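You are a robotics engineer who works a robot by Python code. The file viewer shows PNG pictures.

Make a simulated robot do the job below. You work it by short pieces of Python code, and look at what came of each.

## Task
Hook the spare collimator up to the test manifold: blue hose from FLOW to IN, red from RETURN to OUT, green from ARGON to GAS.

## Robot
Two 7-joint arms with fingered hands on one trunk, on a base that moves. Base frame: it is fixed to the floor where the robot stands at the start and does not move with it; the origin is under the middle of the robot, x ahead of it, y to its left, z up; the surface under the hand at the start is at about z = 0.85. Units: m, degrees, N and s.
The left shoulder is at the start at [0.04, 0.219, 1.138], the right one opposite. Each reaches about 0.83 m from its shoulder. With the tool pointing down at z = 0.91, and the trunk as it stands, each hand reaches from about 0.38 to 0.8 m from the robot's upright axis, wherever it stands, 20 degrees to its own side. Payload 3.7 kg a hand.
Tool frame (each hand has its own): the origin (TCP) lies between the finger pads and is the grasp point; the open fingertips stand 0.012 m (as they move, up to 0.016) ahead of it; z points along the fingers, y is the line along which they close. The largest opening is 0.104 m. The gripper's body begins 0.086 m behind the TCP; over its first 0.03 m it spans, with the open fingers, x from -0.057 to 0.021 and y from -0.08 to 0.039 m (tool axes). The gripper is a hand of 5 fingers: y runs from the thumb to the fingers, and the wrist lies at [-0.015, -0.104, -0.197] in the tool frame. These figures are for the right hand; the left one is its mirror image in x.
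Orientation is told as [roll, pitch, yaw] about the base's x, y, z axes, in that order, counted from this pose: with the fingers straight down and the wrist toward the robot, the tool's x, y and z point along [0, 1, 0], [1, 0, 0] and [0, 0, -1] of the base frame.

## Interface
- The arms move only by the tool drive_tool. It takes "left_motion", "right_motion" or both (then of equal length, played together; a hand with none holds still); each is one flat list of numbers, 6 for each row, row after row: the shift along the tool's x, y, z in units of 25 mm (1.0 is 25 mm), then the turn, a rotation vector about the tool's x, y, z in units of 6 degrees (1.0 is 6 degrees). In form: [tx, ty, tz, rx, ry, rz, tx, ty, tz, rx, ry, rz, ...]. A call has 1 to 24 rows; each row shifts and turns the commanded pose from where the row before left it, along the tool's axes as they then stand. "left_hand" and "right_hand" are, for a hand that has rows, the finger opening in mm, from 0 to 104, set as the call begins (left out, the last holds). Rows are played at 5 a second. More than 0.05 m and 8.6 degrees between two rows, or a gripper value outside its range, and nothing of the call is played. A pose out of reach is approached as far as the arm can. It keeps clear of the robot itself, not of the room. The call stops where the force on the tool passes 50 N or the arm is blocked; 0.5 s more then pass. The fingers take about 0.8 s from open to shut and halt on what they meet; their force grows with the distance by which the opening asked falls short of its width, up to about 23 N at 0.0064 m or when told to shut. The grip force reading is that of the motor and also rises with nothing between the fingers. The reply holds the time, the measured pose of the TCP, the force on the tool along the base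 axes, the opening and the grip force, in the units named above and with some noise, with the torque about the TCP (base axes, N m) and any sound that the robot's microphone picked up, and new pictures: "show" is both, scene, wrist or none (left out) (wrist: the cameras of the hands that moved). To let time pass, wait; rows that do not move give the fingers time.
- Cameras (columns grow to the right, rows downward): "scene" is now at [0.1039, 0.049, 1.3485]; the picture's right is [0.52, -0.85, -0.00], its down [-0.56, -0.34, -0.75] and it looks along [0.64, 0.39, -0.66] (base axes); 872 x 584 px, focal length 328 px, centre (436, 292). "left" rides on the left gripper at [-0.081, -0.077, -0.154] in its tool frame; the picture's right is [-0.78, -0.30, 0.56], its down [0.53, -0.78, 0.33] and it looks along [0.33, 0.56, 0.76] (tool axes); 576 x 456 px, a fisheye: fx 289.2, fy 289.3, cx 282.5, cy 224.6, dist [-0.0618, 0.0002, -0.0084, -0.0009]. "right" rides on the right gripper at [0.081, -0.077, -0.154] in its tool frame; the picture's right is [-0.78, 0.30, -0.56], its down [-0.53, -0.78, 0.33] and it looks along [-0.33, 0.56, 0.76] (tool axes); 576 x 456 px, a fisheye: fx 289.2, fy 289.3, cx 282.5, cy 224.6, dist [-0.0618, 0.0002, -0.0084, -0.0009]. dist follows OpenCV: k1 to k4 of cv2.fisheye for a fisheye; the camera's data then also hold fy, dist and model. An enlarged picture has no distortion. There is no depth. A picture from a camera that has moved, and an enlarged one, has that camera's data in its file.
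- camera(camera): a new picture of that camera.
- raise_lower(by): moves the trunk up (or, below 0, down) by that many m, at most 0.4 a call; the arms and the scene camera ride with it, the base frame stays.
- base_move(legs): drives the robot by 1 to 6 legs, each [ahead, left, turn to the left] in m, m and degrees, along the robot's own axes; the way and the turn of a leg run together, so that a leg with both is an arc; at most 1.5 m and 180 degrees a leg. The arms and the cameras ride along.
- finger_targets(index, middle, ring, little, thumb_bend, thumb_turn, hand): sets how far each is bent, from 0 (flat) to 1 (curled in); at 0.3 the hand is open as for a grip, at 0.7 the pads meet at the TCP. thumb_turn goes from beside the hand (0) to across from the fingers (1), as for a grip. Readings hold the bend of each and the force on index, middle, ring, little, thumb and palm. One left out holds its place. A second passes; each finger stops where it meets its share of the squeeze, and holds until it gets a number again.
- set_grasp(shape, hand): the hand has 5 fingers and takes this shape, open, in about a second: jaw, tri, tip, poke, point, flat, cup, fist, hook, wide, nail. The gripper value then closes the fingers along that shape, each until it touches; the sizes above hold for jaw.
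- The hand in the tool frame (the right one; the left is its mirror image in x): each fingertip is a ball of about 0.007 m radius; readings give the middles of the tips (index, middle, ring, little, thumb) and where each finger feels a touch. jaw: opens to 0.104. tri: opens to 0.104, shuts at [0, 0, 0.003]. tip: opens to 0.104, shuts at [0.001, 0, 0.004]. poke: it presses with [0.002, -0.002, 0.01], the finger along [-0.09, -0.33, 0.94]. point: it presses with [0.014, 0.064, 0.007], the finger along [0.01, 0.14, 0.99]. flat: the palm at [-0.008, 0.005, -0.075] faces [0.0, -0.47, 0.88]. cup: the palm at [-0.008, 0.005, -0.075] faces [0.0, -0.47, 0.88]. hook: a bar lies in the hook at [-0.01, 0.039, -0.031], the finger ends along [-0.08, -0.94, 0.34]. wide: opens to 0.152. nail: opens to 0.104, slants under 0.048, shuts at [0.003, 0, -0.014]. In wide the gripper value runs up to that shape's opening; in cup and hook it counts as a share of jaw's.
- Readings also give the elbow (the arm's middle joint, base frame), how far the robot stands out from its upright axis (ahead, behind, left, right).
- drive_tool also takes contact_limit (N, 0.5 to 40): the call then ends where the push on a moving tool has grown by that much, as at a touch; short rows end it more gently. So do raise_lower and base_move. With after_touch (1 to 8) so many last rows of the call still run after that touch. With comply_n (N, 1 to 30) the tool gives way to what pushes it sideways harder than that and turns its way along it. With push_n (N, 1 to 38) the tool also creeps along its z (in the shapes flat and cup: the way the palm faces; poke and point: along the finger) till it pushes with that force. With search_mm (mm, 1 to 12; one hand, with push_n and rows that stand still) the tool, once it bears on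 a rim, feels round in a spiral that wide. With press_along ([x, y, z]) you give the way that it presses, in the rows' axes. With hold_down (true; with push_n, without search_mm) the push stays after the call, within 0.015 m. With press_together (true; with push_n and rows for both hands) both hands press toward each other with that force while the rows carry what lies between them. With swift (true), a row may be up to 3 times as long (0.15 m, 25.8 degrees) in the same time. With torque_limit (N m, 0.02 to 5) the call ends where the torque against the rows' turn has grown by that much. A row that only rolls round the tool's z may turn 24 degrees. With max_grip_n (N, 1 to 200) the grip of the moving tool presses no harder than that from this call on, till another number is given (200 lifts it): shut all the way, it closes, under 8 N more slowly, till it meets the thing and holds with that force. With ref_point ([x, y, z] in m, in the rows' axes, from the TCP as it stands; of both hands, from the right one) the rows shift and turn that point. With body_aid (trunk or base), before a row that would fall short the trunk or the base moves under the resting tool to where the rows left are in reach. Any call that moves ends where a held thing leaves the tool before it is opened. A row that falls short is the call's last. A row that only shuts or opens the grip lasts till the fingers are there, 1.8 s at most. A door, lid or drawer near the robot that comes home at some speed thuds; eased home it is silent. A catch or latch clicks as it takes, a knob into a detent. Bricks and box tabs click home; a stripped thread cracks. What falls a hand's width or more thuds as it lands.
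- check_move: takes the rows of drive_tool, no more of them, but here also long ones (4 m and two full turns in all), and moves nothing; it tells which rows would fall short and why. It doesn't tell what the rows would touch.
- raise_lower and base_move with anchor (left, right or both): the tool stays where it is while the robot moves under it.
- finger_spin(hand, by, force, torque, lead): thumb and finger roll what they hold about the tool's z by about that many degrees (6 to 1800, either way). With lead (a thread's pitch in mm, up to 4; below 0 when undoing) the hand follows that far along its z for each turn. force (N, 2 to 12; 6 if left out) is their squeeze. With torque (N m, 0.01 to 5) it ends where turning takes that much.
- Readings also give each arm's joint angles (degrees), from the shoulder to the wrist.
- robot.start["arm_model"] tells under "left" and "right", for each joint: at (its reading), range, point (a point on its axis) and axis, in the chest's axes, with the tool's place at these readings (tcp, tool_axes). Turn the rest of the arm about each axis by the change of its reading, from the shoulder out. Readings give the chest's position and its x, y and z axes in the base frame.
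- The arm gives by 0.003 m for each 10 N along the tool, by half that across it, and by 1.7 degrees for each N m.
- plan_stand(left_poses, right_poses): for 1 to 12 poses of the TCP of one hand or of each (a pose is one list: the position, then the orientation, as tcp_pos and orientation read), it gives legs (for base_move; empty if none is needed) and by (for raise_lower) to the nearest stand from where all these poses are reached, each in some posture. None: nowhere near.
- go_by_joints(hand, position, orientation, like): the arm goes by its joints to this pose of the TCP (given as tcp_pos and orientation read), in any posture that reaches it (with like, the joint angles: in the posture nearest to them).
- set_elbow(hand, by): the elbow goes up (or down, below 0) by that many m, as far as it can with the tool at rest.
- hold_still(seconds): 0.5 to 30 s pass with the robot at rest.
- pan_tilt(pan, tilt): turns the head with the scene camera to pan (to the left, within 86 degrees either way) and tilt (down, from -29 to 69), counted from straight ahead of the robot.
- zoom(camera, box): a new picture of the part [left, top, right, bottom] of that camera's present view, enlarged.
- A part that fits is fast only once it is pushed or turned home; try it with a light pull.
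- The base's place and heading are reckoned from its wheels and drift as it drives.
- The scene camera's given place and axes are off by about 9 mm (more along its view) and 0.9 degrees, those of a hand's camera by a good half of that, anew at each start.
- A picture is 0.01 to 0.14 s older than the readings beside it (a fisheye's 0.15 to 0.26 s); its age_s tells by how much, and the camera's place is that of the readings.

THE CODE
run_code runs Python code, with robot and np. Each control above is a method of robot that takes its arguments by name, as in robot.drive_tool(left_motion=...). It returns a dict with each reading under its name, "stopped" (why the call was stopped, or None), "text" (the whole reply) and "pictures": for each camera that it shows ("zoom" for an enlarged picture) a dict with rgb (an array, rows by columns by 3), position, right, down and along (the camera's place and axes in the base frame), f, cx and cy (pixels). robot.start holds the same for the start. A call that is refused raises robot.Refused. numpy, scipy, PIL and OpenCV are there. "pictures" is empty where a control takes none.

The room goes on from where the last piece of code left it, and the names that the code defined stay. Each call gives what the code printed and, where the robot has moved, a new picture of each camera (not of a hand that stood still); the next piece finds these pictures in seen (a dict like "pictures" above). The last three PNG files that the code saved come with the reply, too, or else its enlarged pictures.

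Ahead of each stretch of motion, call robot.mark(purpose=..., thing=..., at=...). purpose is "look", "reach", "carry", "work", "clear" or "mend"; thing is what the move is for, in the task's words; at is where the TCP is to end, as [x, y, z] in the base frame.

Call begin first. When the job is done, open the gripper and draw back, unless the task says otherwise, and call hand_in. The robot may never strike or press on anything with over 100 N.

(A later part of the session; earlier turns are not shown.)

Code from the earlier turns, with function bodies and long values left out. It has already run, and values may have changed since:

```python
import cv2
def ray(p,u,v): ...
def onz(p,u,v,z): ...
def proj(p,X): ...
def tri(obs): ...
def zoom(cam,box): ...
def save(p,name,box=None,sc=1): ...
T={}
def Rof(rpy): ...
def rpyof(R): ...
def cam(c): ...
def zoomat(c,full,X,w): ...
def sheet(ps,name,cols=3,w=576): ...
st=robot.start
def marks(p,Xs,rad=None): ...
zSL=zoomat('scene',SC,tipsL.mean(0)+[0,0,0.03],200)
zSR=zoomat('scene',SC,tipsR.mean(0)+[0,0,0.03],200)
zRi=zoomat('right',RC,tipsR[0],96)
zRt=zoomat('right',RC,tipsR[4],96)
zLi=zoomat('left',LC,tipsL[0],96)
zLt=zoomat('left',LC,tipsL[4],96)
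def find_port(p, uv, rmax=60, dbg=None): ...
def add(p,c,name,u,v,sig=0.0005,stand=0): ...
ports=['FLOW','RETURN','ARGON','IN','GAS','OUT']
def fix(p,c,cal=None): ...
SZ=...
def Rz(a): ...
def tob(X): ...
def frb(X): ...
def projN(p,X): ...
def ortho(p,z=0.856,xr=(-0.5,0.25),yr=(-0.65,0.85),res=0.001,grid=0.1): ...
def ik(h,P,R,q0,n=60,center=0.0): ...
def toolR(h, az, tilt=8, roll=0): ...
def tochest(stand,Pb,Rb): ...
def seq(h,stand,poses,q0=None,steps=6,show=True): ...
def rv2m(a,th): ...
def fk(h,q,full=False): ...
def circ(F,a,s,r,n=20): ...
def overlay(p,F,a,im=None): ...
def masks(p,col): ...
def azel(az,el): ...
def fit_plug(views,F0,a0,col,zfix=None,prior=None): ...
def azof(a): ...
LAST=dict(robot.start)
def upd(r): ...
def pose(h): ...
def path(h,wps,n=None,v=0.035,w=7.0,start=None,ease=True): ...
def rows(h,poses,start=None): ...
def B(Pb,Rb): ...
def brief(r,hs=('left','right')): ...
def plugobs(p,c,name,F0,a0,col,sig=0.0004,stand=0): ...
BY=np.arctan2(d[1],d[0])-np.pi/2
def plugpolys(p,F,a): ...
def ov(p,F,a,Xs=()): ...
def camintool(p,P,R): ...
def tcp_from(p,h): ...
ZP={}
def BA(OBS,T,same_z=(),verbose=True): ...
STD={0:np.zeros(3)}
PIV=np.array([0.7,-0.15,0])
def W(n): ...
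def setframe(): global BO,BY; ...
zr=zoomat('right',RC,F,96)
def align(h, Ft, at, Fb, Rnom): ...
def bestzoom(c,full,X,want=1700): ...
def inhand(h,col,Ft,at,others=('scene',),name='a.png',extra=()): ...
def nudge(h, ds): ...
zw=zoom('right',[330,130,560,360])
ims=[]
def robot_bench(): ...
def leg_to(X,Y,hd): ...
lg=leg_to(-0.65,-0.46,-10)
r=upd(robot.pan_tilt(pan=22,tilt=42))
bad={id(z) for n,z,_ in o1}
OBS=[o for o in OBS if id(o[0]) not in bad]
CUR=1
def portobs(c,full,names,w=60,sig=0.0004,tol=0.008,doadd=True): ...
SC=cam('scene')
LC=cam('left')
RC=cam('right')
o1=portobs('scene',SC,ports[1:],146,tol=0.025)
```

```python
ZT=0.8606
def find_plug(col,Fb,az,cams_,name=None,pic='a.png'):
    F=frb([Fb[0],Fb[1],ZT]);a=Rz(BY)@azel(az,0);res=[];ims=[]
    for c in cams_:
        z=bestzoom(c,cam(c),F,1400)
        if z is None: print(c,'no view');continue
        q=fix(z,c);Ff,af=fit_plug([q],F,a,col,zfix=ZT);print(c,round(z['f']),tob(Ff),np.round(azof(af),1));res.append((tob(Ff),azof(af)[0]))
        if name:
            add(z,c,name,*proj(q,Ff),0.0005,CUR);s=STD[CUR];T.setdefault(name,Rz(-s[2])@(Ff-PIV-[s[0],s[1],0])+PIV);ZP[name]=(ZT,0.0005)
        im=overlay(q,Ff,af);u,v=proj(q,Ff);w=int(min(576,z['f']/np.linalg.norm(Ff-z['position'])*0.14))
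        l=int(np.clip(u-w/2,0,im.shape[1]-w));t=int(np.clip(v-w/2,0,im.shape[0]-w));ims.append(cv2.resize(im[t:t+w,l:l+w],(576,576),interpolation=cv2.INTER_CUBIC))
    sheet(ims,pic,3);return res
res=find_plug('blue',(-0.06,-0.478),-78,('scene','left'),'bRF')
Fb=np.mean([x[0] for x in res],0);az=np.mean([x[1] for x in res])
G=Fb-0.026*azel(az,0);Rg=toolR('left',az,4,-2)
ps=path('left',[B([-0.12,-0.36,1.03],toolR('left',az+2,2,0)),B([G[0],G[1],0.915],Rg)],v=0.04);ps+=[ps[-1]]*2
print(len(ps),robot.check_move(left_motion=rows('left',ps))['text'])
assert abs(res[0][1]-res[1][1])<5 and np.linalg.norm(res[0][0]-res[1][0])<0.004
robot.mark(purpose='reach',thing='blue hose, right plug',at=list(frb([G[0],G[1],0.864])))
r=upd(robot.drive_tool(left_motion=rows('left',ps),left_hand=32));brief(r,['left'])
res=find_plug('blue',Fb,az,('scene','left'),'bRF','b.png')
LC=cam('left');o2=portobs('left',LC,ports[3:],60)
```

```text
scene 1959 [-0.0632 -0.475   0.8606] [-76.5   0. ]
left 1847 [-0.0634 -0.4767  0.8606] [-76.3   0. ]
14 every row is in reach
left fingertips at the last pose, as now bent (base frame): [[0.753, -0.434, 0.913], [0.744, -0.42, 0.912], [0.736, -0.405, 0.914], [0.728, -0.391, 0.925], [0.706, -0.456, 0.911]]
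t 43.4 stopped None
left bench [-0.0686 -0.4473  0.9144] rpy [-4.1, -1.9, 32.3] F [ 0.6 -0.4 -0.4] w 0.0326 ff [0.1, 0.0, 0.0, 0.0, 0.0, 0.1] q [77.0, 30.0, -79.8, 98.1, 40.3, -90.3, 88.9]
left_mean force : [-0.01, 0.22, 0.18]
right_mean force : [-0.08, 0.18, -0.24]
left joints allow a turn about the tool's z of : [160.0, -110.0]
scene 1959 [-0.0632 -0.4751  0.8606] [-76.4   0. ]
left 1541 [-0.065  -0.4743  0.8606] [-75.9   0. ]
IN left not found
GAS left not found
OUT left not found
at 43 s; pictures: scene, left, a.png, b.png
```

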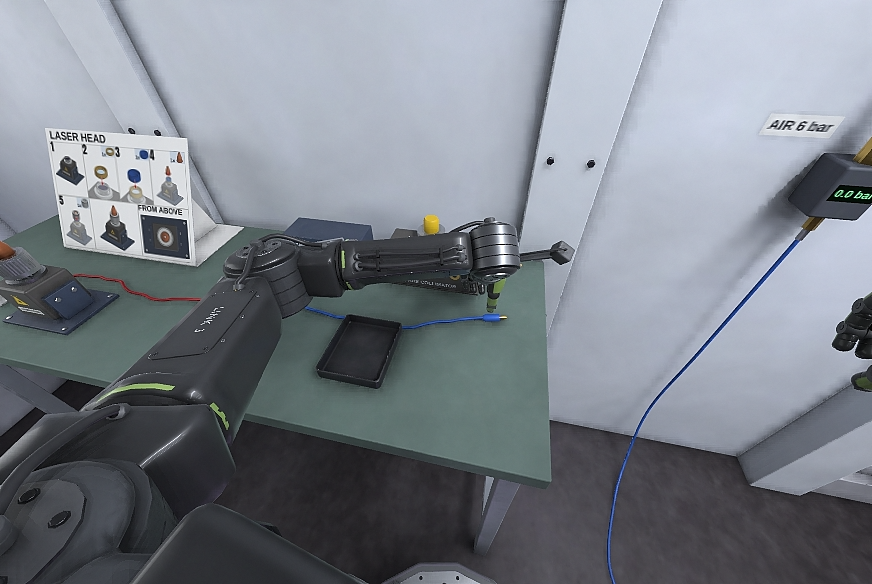

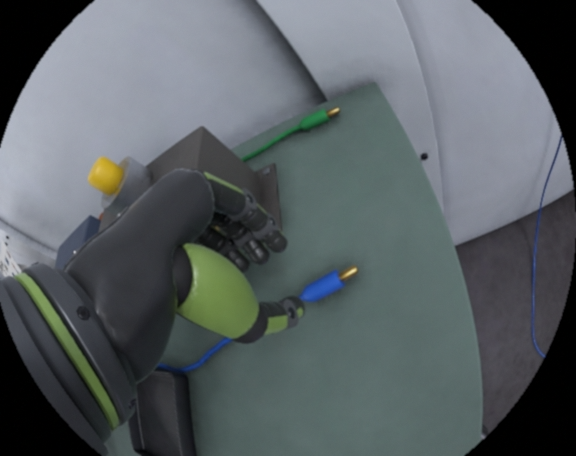

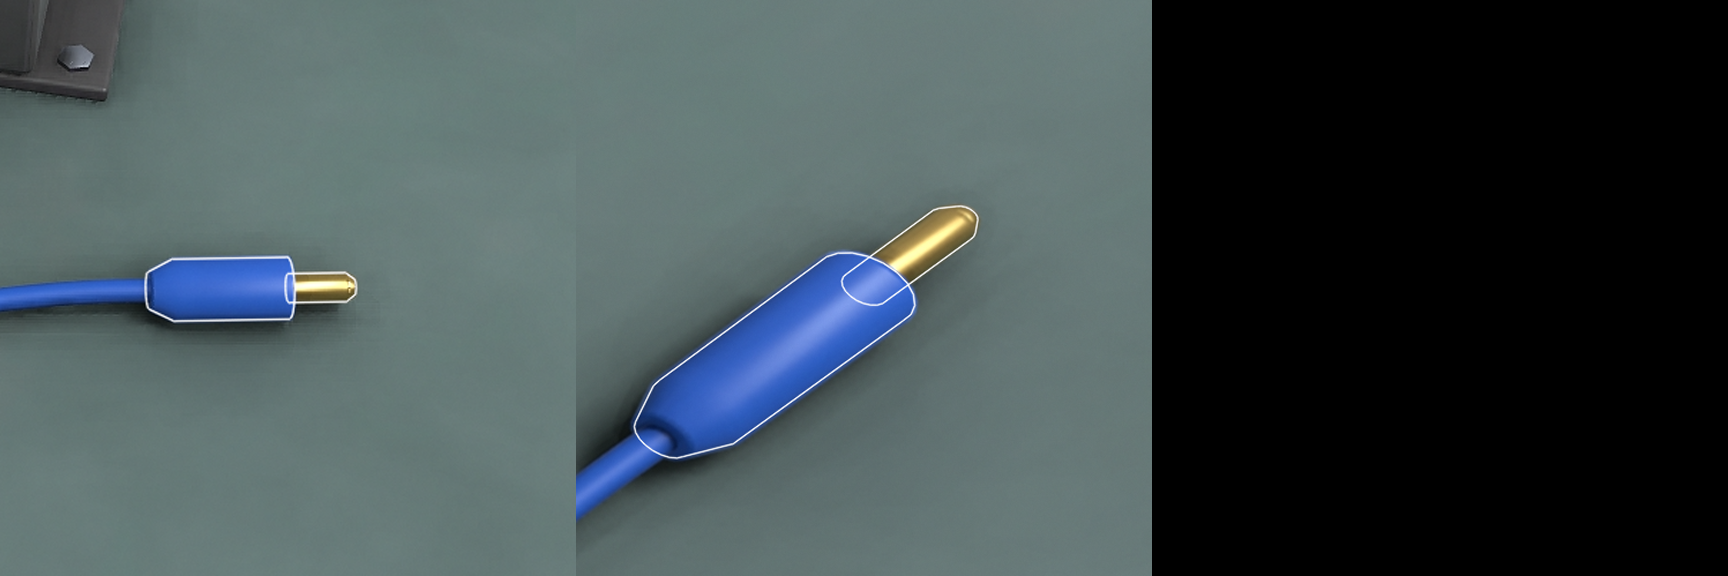

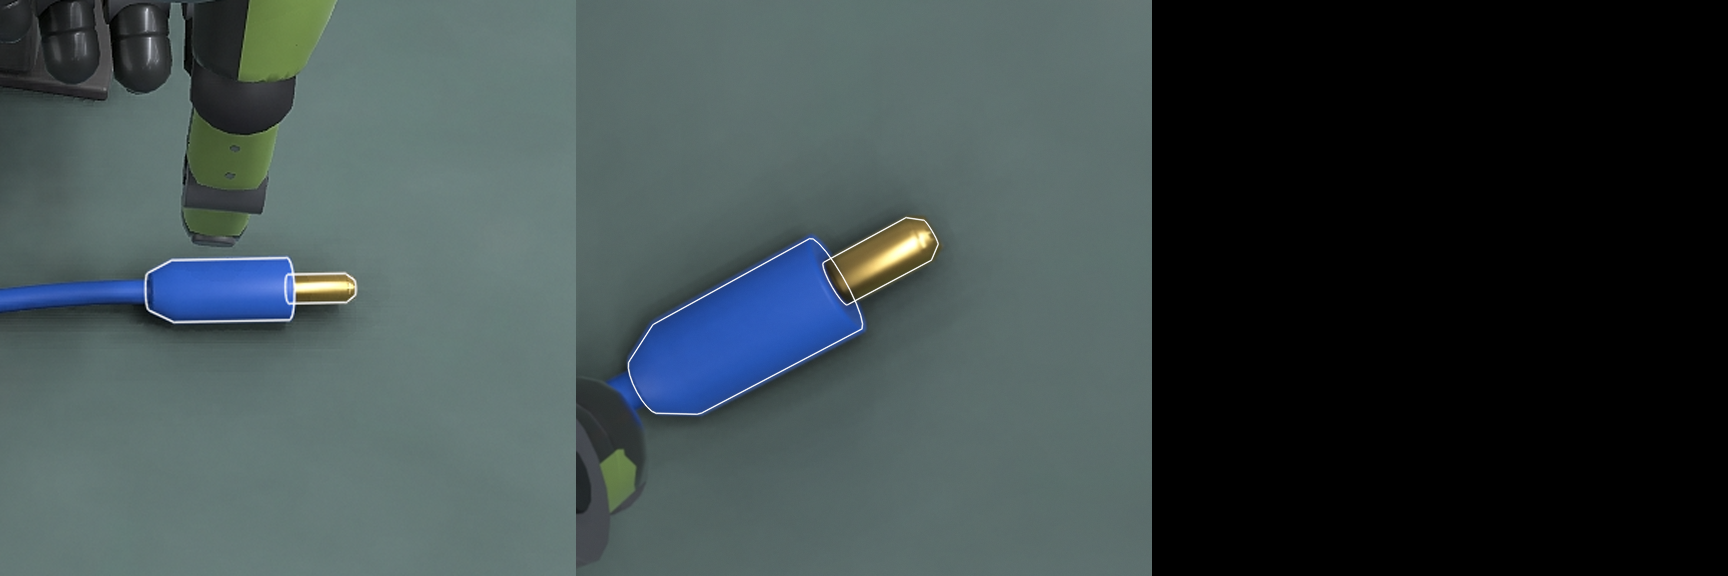

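```python
_=find_plug('green',(0.128,-0.505),-85,('left',),'gRF','c.png')
BA(OBS,T,SZ);setframe()
Fb=tob(W('bRF'));az=-76.2
def pick(h,Fb,az,tilt=4,roll=-2,off=0.026,zmid=0.872):
    G=np.array(Fb)-off*azel(az,0);Rg=toolR(h,az,tilt,roll)
    P,R=tcp_from(cam(h),h);P=(P+pose(h)[0])/2
    ps=path(h,[B([G[0],G[1],zmid],Rg)],n=4,start=(P,R))
    r=upd(robot.drive_tool(**{h+'_motion':rows(h,ps,start=(P,R))}))
    r=upd(robot.drive_tool(**{h+'_motion':nudge(h,[[0,0,-0.003]]*5)},contact_limit=4));brief(r,[h]);print('aim',G)
    return r
r=pick('left',Fb,az)
P,R=tcp_from(cam('left'),'left');print(tob(P),'plug in tool',R.T@(W('bRF')-P))
```

```text
left 2106 [ 0.1243 -0.4988  0.8606] [-89.2   0. ]
scene [ -4.5   3.5 -12.7] [-0.48 -0.17  0.38] sd [0.9 1.  0.5] [0.08 0.08 0.04]
left [ 1.5  0.4 -7.8] [-0.24  0.41  0.15] sd [0.8 1.  1.1] [0.14 0.13 0.06]
right [-0.2  1.5  4.3] [ 0.05 -0.09 -0.11] sd [0.7 0.7 0.7] [0.11 0.09 0.08]
stand 1 [-1.011  -1.8074] -0.3562182073326781
ARGON [ 0.6875 -0.1064  0.9021] [0.6 0.5 0.6] ['s0.3', 's0.2', 'r0.3', 'l0.7', 'r0.7', 'l0.5', 's0.2', 's0.3', 'l0.3']
FLOW [0.6486 0.007  0.9021] [0.5 0.5 0.6] ['s0.6', 's0.2', 'r0.2', 'l0.6', 'r0.2', 's0.2', 'l0.3']
GAS [ 0.7498 -0.2854  0.9025] [0.7 0.6 0.7] ['s0.3', 's0.1', 'r0.1', 'l0.5', 's0.1', 's0.3', 'l0.2']
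IN [ 0.7301 -0.2288  0.9025] [0.7 0.6 0.7] ['s0.2', 's0.1', 'r0.1', 'l0.7', 's0.1', 's0.1', 'l0.4']
OUT [ 0.7695 -0.342   0.9025] [0.8 0.7 0.8] ['s0.4', 's0.1', 'r0.2', 's0.1', 's0.6', 'l0.2']
RETURN [ 0.6681 -0.0497  0.9021] [0.5 0.5 0.6] ['s0.4', 's0.1', 'r0.2', 'l1.0', 'r0.4', 'l0.4', 's0.0', 's0.2']
bLF [0.5877 0.1681 0.8605] [0.6 0.5 0.5] ['r0.1', 's0.2', 's0.5', 'l0.7', 's0.1', 'r0.8']
bRF [ 0.743  -0.4631  0.8613] [1.1 0.8 0.8] ['s0.1', 'l0.8', 's0.1', 'l0.6']
gRF [ 0.9288 -0.424   0.8606] [1.4 1.  0.5] ['l0.0']
rRF [0.4746 0.0614 0.8605] [0.7 0.5 0.8] ['s0.2', 's0.5', 'l1.2']
t 46.3 stopped stopped in row 5 (left hand): the force on the tool changed by as much as was asked; the commanded pose now lies on the row's line, as far along as the tool got
left bench [-0.0705 -0.4519  0.864 ] rpy [-4.1, -1.9, 32.2] F [-0.   0.2  0.1] w 0.0326 ff [0.0, 0.0, 0.0, 0.0, 0.4, 0.0] q [72.7, 29.2, -81.6, 96.5, 36.0, -87.1, 90.7]
left_touch : [None, None, None, None, [-0.001, -0.0272, 0.0124]]
left joints allow a turn about the tool's z of : [160.0, -110.0]
stopped in row 5 (left hand) : the force on the tool changed by as much as was asked; the commanded pose now lies on the row's line, as far along as the tool got
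aim [-0.0709 -0.4498  0.8613]
[-0.069  -0.4514  0.8619] plug in tool [-0.0239 -0.0014  0.0023]
at 46 s; pictures: scene, left, c.png
```

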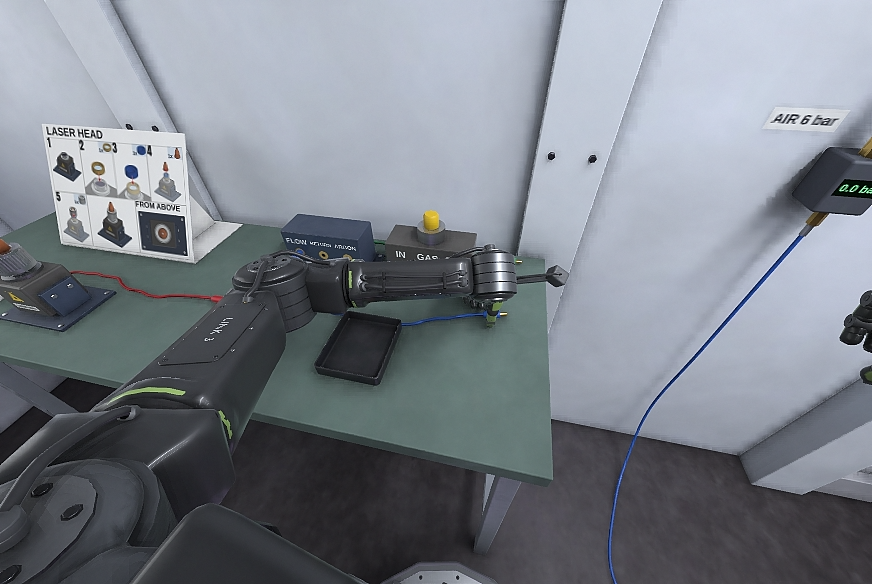

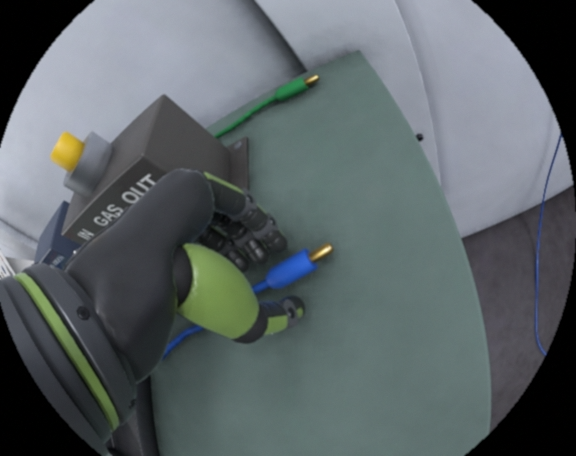

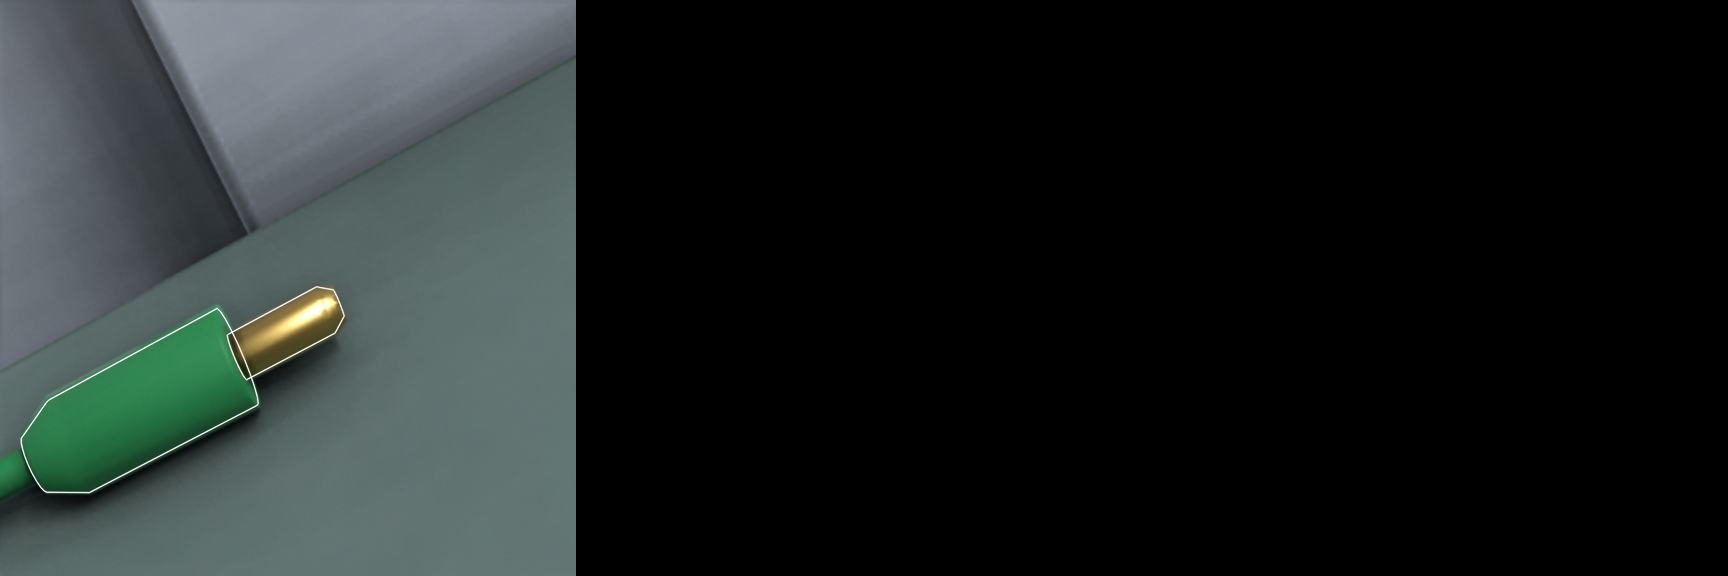

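```python
a=azel(az,0)
r=upd(robot.drive_tool(left_motion=nudge('left',[-0.0015*a+[0,0,-0.0005]]+[[0,0,0]]*6),left_hand=0));brief(r,['left']);print(r['left_fingertips'],r['left_gripper_force'])
P,R=tcp_from(cam('left'),'left')
Ft,at,P,R=inhand('left','blue',R.T@(W('bRF')-P),R.T@Rz(BY)@a,('scene',))
```

```text
t 48.1 stopped None
left bench [-0.0691 -0.4499  0.8629] rpy [-4.1, -2.2, 32.4] F [ 1.6 -0.8  3.8] w 0.0018 ff [10.9, 0.9, 0.1, 0.1, 21.1, 0.1] q [72.6, 29.4, -81.6, 96.7, 35.9, -87.1, 90.7]
left_mean force : [0.05, -0.31, 2.37]
left_touch : [[-0.0108, 0.0029, 0.0059], [0.0061, 0.0065, 0.0047], None, None, [0.003, -0.0082, 0.0039]]
right_mean force : [0.16, -0.19, 0.18]
left joints allow a turn about the tool's z of : [160.0, -110.0]
[[-0.0131, 0.0068, 0.0037], [0.0123, 0.0085, 0.0044], [0.028, 0.0052, 0.001], [0.044, 0.0043, -0.0117], [0.0042, -0.0122, 0.0031]] 22.8
f [1642, 1959] in tool [-0.0245 -0.0141  0.0022] [-0.8947 -0.4445  0.0454] bench [-0.0777 -0.4778  0.8611] tip [-0.0813 -0.4934  0.8612] [-102.9    0.1]
at 49 s; pictures: scene, left, a.png
```

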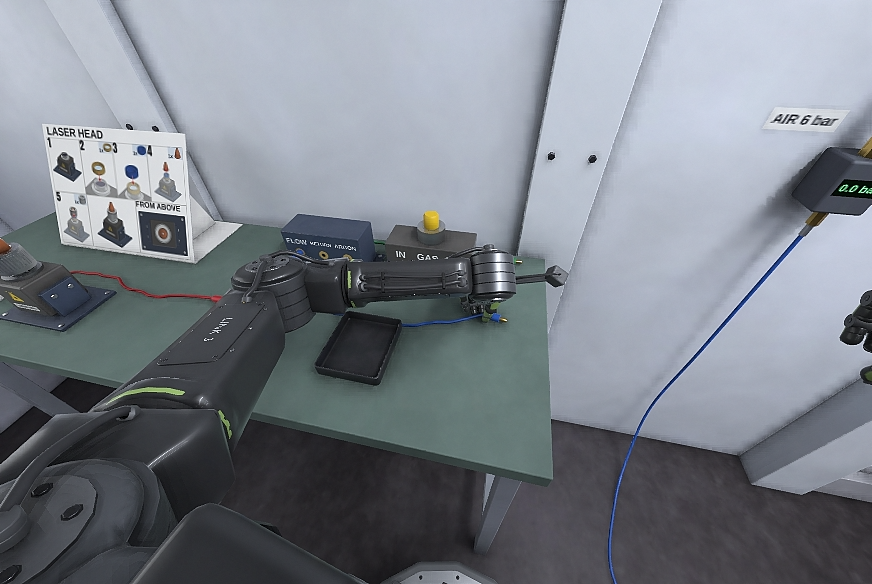

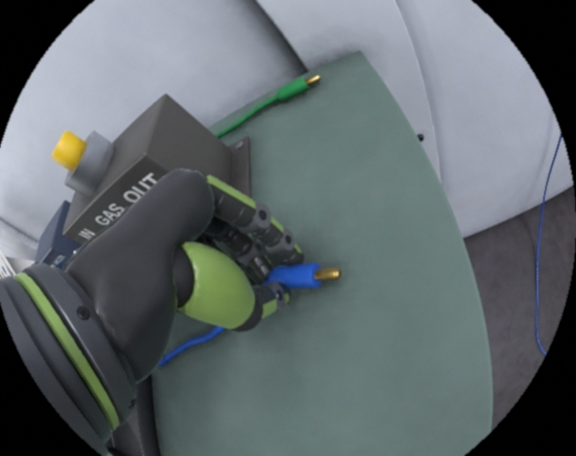

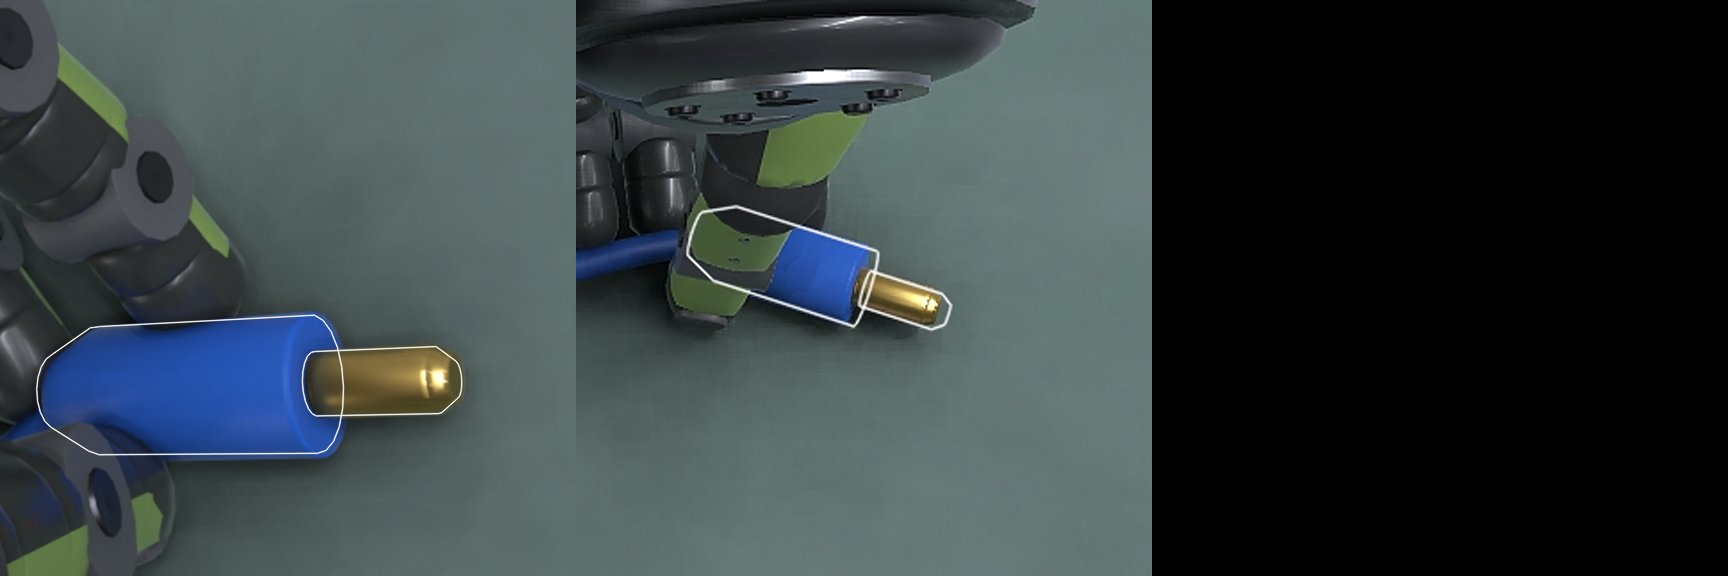

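```python
Pr0,Rr0=np.array(st['right_tcp_pos']),Rof(st['right_orientation']);Pl0=np.array(st['left_tcp_pos'])
for nm,o in {'PIP':[(fix(zSR,'scene'),340,270),(fix(zRi,'right'),385,185)],'DIP':[(fix(zSR,'scene'),333,342),(fix(zRi,'right'),284,222)],'thumbIP':[(fix(zSR,'scene'),447,431),(fix(zRt,'right'),327,182)]}.items():
    X,e=tri(o);print(nm,Rr0.T@(X-Pr0),e)
for nm,o in {'PIP':[(fix(zSL,'scene'),582,266),(fix(zLi,'left'),160,190)],'DIP':[(fix(zSL,'scene'),611,320),(fix(zLi,'left'),260,228)],'thumbIP':[(fix(zSL,'scene'),491,460),(fix(zLt,'left'),224,140)]}.items():
    X,e=tri(o);print(nm,Rr0.T@(X-Pl0),e)
# closed pose: discs in the right camera, on the planes x = const
save(zr,'a.png')
LC=cam('left');z=zoomat('left',LC,P+R@[0,0.02,-0.03],150);save(z,'b.png');zLc=z
```

```text
PIP [ 0.0184  0.0424 -0.0364] [0.0001, 0.0001]
DIP [ 0.0151  0.054  -0.0104] [0.0004, 0.0004]
thumbIP [ 0.0117 -0.0544 -0.0185] [0.0004, 0.0004]
PIP [-0.0134  0.0505 -0.0316] [0.0001, 0.0001]
DIP [-0.0128  0.057  -0.0091] [0.0, 0.0]
thumbIP [-0.0103 -0.0531 -0.0179] [0.0006, 0.0006]
at 49 s; pictures: a.png, b.png
```

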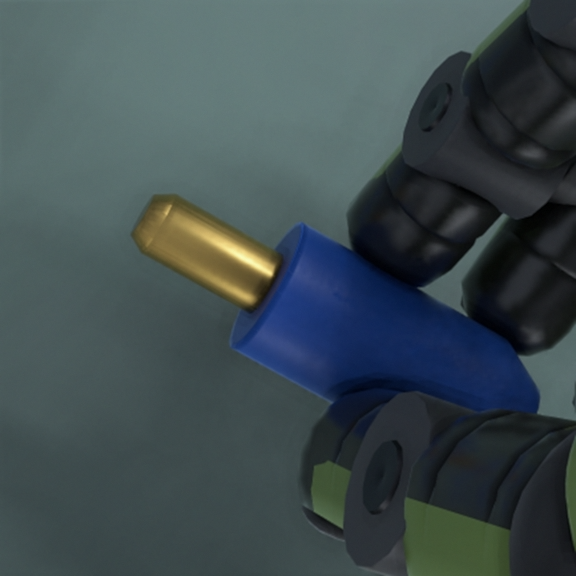

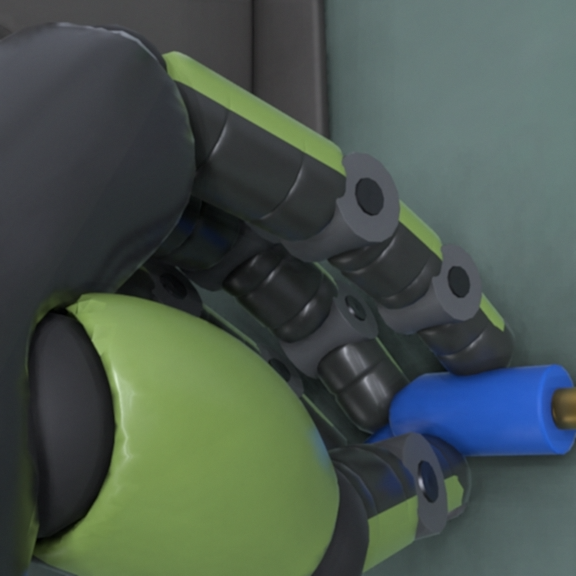

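```python
robot.mark(purpose='mend',thing='blue hose, right plug, grip anew',at=list(frb([-0.071,-0.456,0.863])))
r=upd(robot.drive_tool(left_motion=nudge('left',[[0,0,0.0015]]+[[0,0,0]]*4),left_hand=34));brief(r,['left'])
res=find_plug('blue',(-0.073,-0.477),-95,('scene','left'))
```

```text
t 49.9 stopped None
left bench [-0.071  -0.4505  0.8631] rpy [-4.1, -2.0, 32.4] F [-0.8  0.5 -0.4] w 0.0339 ff [0.1, 0.1, 0.0, 0.1, 0.0, 0.0] q [72.6, 29.4, -81.5, 96.9, 36.0, -87.3, 90.7]
left_mean force : [-0.2, -0.12, 0.43]
right_mean force : [0.07, 0.47, -0.08]
left joints allow a turn about the tool's z of : [160.0, -110.0]
scene 1959 [-0.0657 -0.4765  0.8606] [-76.1   0. ]
left 1618 [-0.0663 -0.4783  0.8606] [-78.2   0. ]
at 50 s; pictures: scene, left, a.png
```

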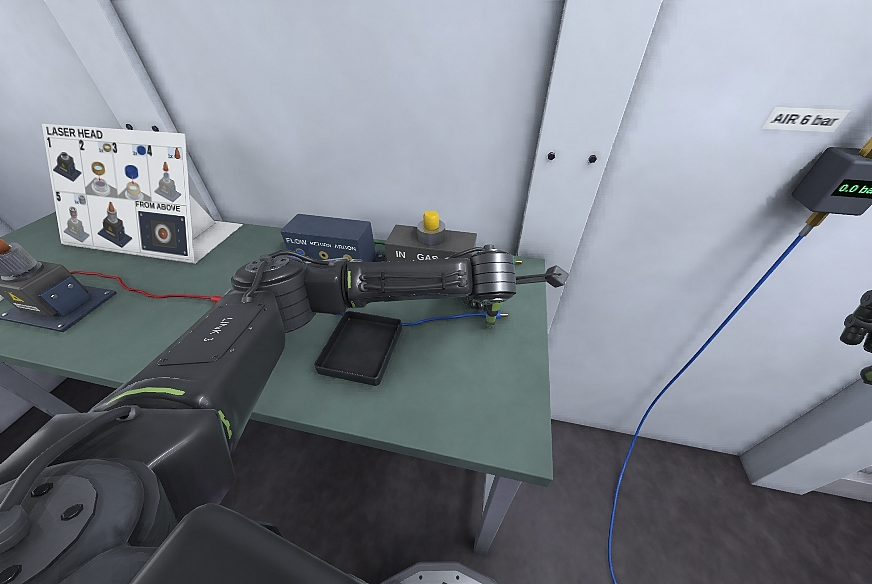

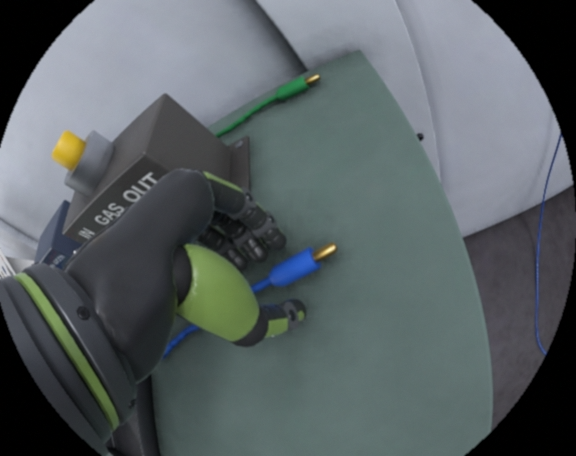

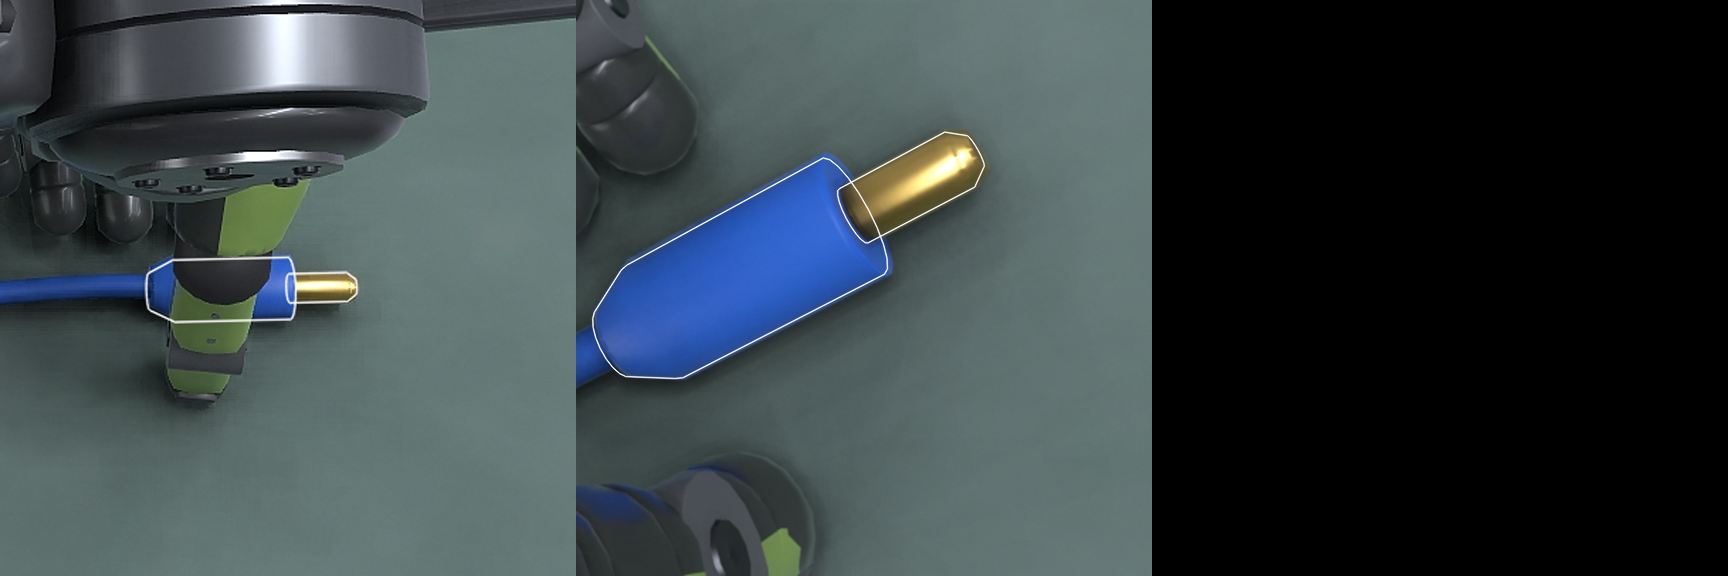

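```python
P,R=tcp_from(cam('left'),'left');Fb=res[1][0];az=-77.2;a=azel(az,0)
d=(Fb-0.020*a)-tob(P);d[2]=0;print(d,R.T@(frb(Fb)-P))
r=upd(robot.drive_tool(left_motion=nudge('left',[d/2,d/2+[0,0,-0.0015]])));brief(r,['left'])
r=upd(robot.drive_tool(left_motion=[0]*36,left_hand=0));brief(r,['left']);print(r['left_fingertips'],r['left_gripper_force'])
P,R=tcp_from(cam('left'),'left')
Ft,at,P,R=inhand('left','blue',R.T@(frb(Fb)-P),R.T@Rz(BY)@a,('scene',))
```

```text
[-0.0004 -0.008   0.    ] [-0.0276 -0.0026  0.0031]
t 50.8 stopped None
left bench [-0.0709 -0.4585  0.8629] rpy [-4.1, -2.0, 32.4] F [ 1.  -0.4  1.1] w 0.0335 ff [0.0, 0.0, 0.0, 0.0, 0.6, 0.1] q [72.6, 28.0, -81.5, 96.0, 35.7, -87.7, 91.0]
left_touch : [None, None, None, None, [0.0004, -0.028, 0.0119]]
left joints allow a turn about the tool's z of : [160.0, -110.0]
t 52.7 stopped None
left bench [-0.0707 -0.4584  0.8633] rpy [-4.1, -2.0, 32.3] F [-1.  -0.9  1.6] w 0.0057 ff [12.8, 6.7, 0.1, 0.0, 21.9, 0.0] q [72.6, 28.0, -81.5, 96.0, 35.7, -87.7, 91.0]
left_mean force : [-0.1, 0.04, 1.02]
left_touch : [[-0.0062, 0.0087, 0.0055], [0.0095, 0.0081, 0.0045], None, None, [-0.0006, -0.0072, 0.0035]]
right_mean force : [0.05, -0.01, 0.16]
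left joints allow a turn about the tool's z of : [160.0, -110.0]
[[-0.0062, 0.0124, 0.0053], [0.0127, 0.0122, 0.004], [0.0281, 0.0071, 0.0009], [0.0421, 0.0075, -0.0115], [-0.0002, -0.0116, 0.0024]] 23.1
f [1645, 1959] in tool [-0.0198  0.0004  0.0043] [-0.9988 -0.047  -0.0098] bench [-0.0653 -0.4782  0.8599] tip [-0.0624 -0.4939  0.8611] [-79.5   4.4]
at 53 s; pictures: scene, left, a.png
```

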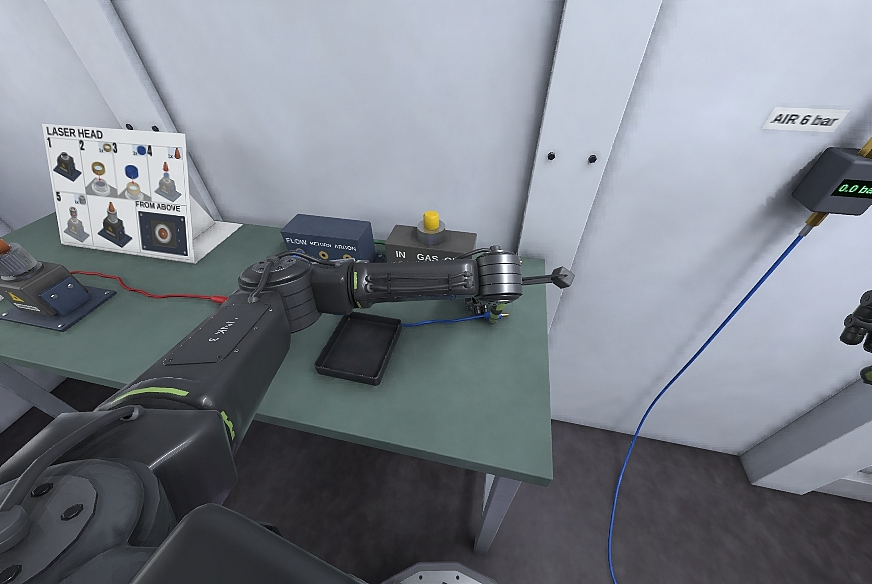

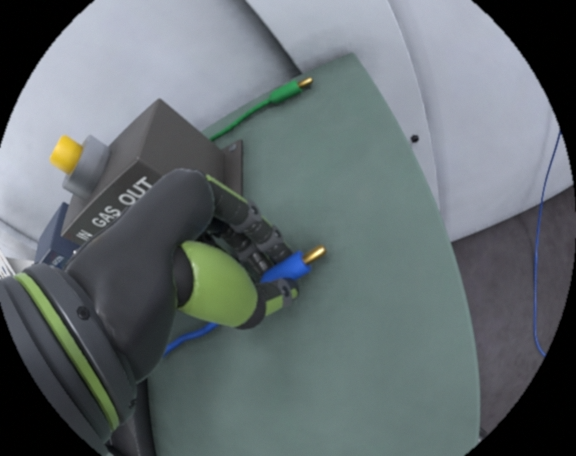

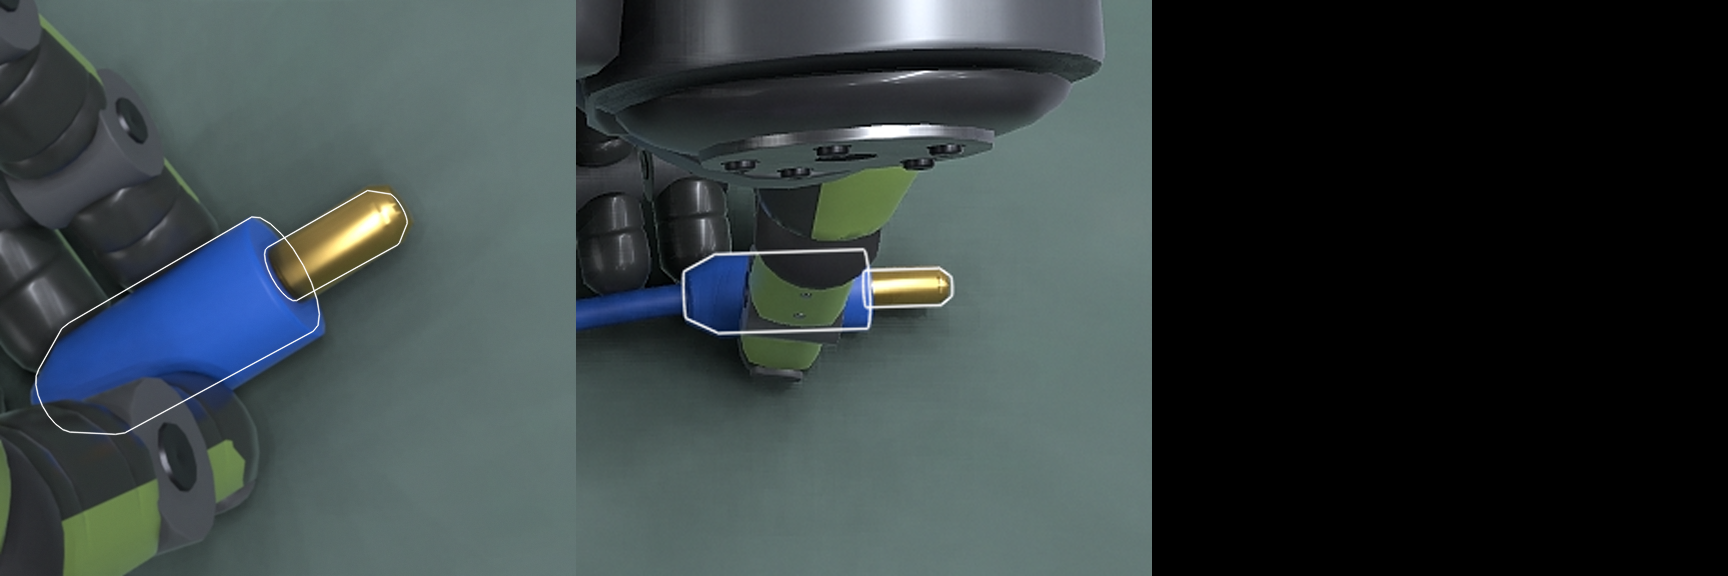

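```python
PZ=0.9027
at=np.array([-0.997,-0.02,0.04]);at/=np.linalg.norm(at)
YP={k:tob(W(k))[1] for k in ports};print(YP)
tg=align('left',Ft,at,[-0.072,YP['IN'],PZ+0.001],toolR('left',0,4,15));p0=tob(P)
ps=path('left',[B(p0+[-0.004,0.004,0.05],toolR('left',-74,4,0)),B([-0.115,-0.36,0.975],toolR('left',-38,4,8)),B([-0.11,-0.275,0.945],toolR('left',-8,4,13)),tg],v=0.03,start=(P,R));ps+=[ps[-1]]*2
m=rows('left',ps,start=(P,R));ck=robot.check_move(left_motion=m)['text'];print(len(ps),ck);assert ck.startswith('every')
robot.mark(purpose='carry',thing='blue hose to IN',at=list(tg[0]))
r=upd(robot.drive_tool(left_motion=m));brief(r,['left']);print(r['left_fingertips'],r['left_gripper_force'])
LC=cam('left');SC=cam('scene');o2=portobs('left',LC,ports[2:],70);o1=portobs('scene',SC,ports[3:],146)
Ft,at,P,R=inhand('left','blue',Ft,at,('scene',))
```

```text
{'FLOW': np.float64(0.0), 'RETURN': np.float64(-0.059949281129426435), 'ARGON': np.float64(-0.11988466923475075), 'IN': np.float64(-0.2494539140304046), 'GAS': np.float64(-0.3094075385605625), 'OUT': np.float64(-0.36936220759800426)}
17 every row is in reach
left fingertips at the last pose, as now bent (base frame): [[0.641, -0.247, 0.898], [0.624, -0.254, 0.897], [0.611, -0.264, 0.902], [0.596, -0.266, 0.914], [0.644, -0.27, 0.906]]
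t 56.8 stopped None
left bench [-0.093  -0.2507  0.9068] rpy [-1.7, 15.0, 110.6] F [0.4 0.6 0.3] w 0.0053 ff [13.5, 6.4, 0.0, 0.1, 20.6, 0.0] q [92.4, 47.4, -96.4, 90.3, 77.3, -102.1, 143.8]
left_mean force : [0.13, 0.01, -0.2]
left_touch : [[-0.0065, 0.0091, 0.0053], [0.0103, 0.0087, 0.006], None, None, [-0.0012, -0.0052, 0.0041]]
right_mean force : [-0.08, 0.01, 0.02]
left joints allow a turn about the tool's z of : [110.0, -50.0]
[[-0.0062, 0.0124, 0.0053], [0.0115, 0.0125, 0.0048], [0.0282, 0.0053, 0.0007], [0.0421, 0.0075, -0.0115], [-0.0002, -0.0116, 0.0024]] 22.6
ARGON left not found
IN left not found
GAS left not found
OUT left not found
IN scene off mm [-1.79 -1.1 ] ring-hole [-3.39 -2.4 ] areas 2760 412
GAS scene off mm [-0.3  -0.06] ring-hole [ 0.11 -0.24] areas 2129 430
OUT scene off mm [-0.52 -0.1 ] ring-hole [ 0.11 -0.26] areas 2216 446
f [1645, 1959] in tool [-0.0201  0.0011  0.006 ] [-0.9974 -0.0448 -0.0569] bench [-0.0738 -0.2491  0.8996] tip [-0.0579 -0.2489  0.9011] [0.6 5.4]
at 57 s; pictures: scene, left, a.png
```

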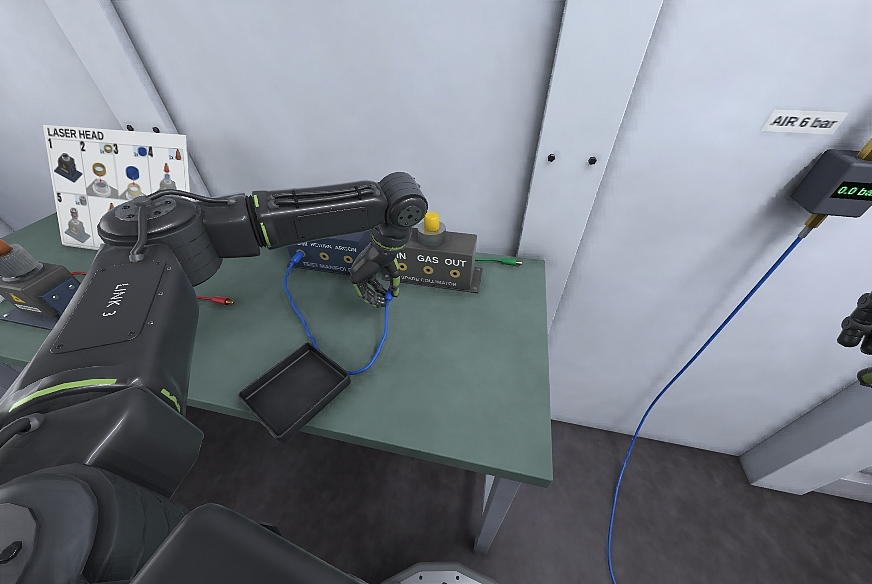

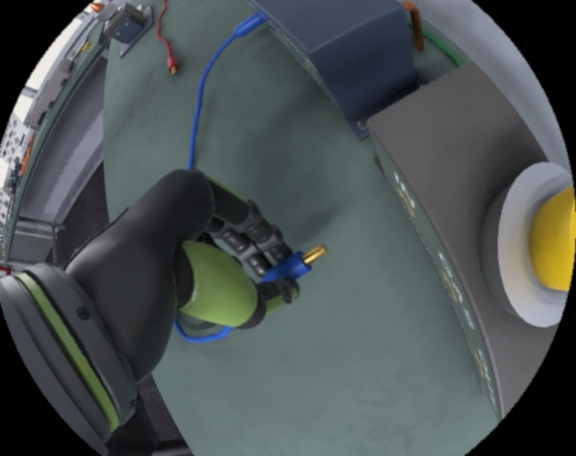

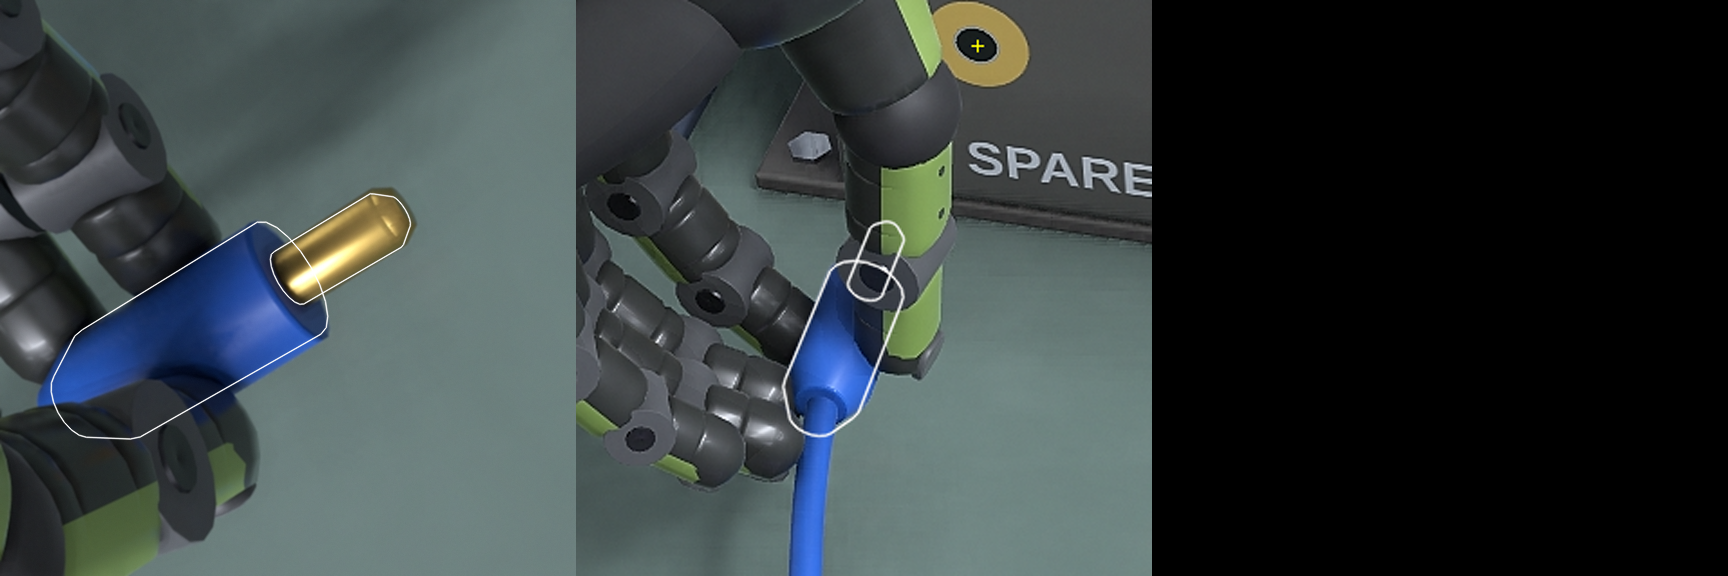

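```python
OBS=[o for o in OBS if not any(o[0] is z and n=='IN' for n,z,_ in o1)]
zt=zoom('scene',[215,300,425,441]);zt['cam']='scene'
save(zt,'a.png')
save(ortho(fix(SC,'scene'),xr=(-0.45,0.1),yr=(-0.5,0.2),res=0.0007,grid=0.05),'b.png')
```

```text
at 57 s; pictures: a.png, b.png
```

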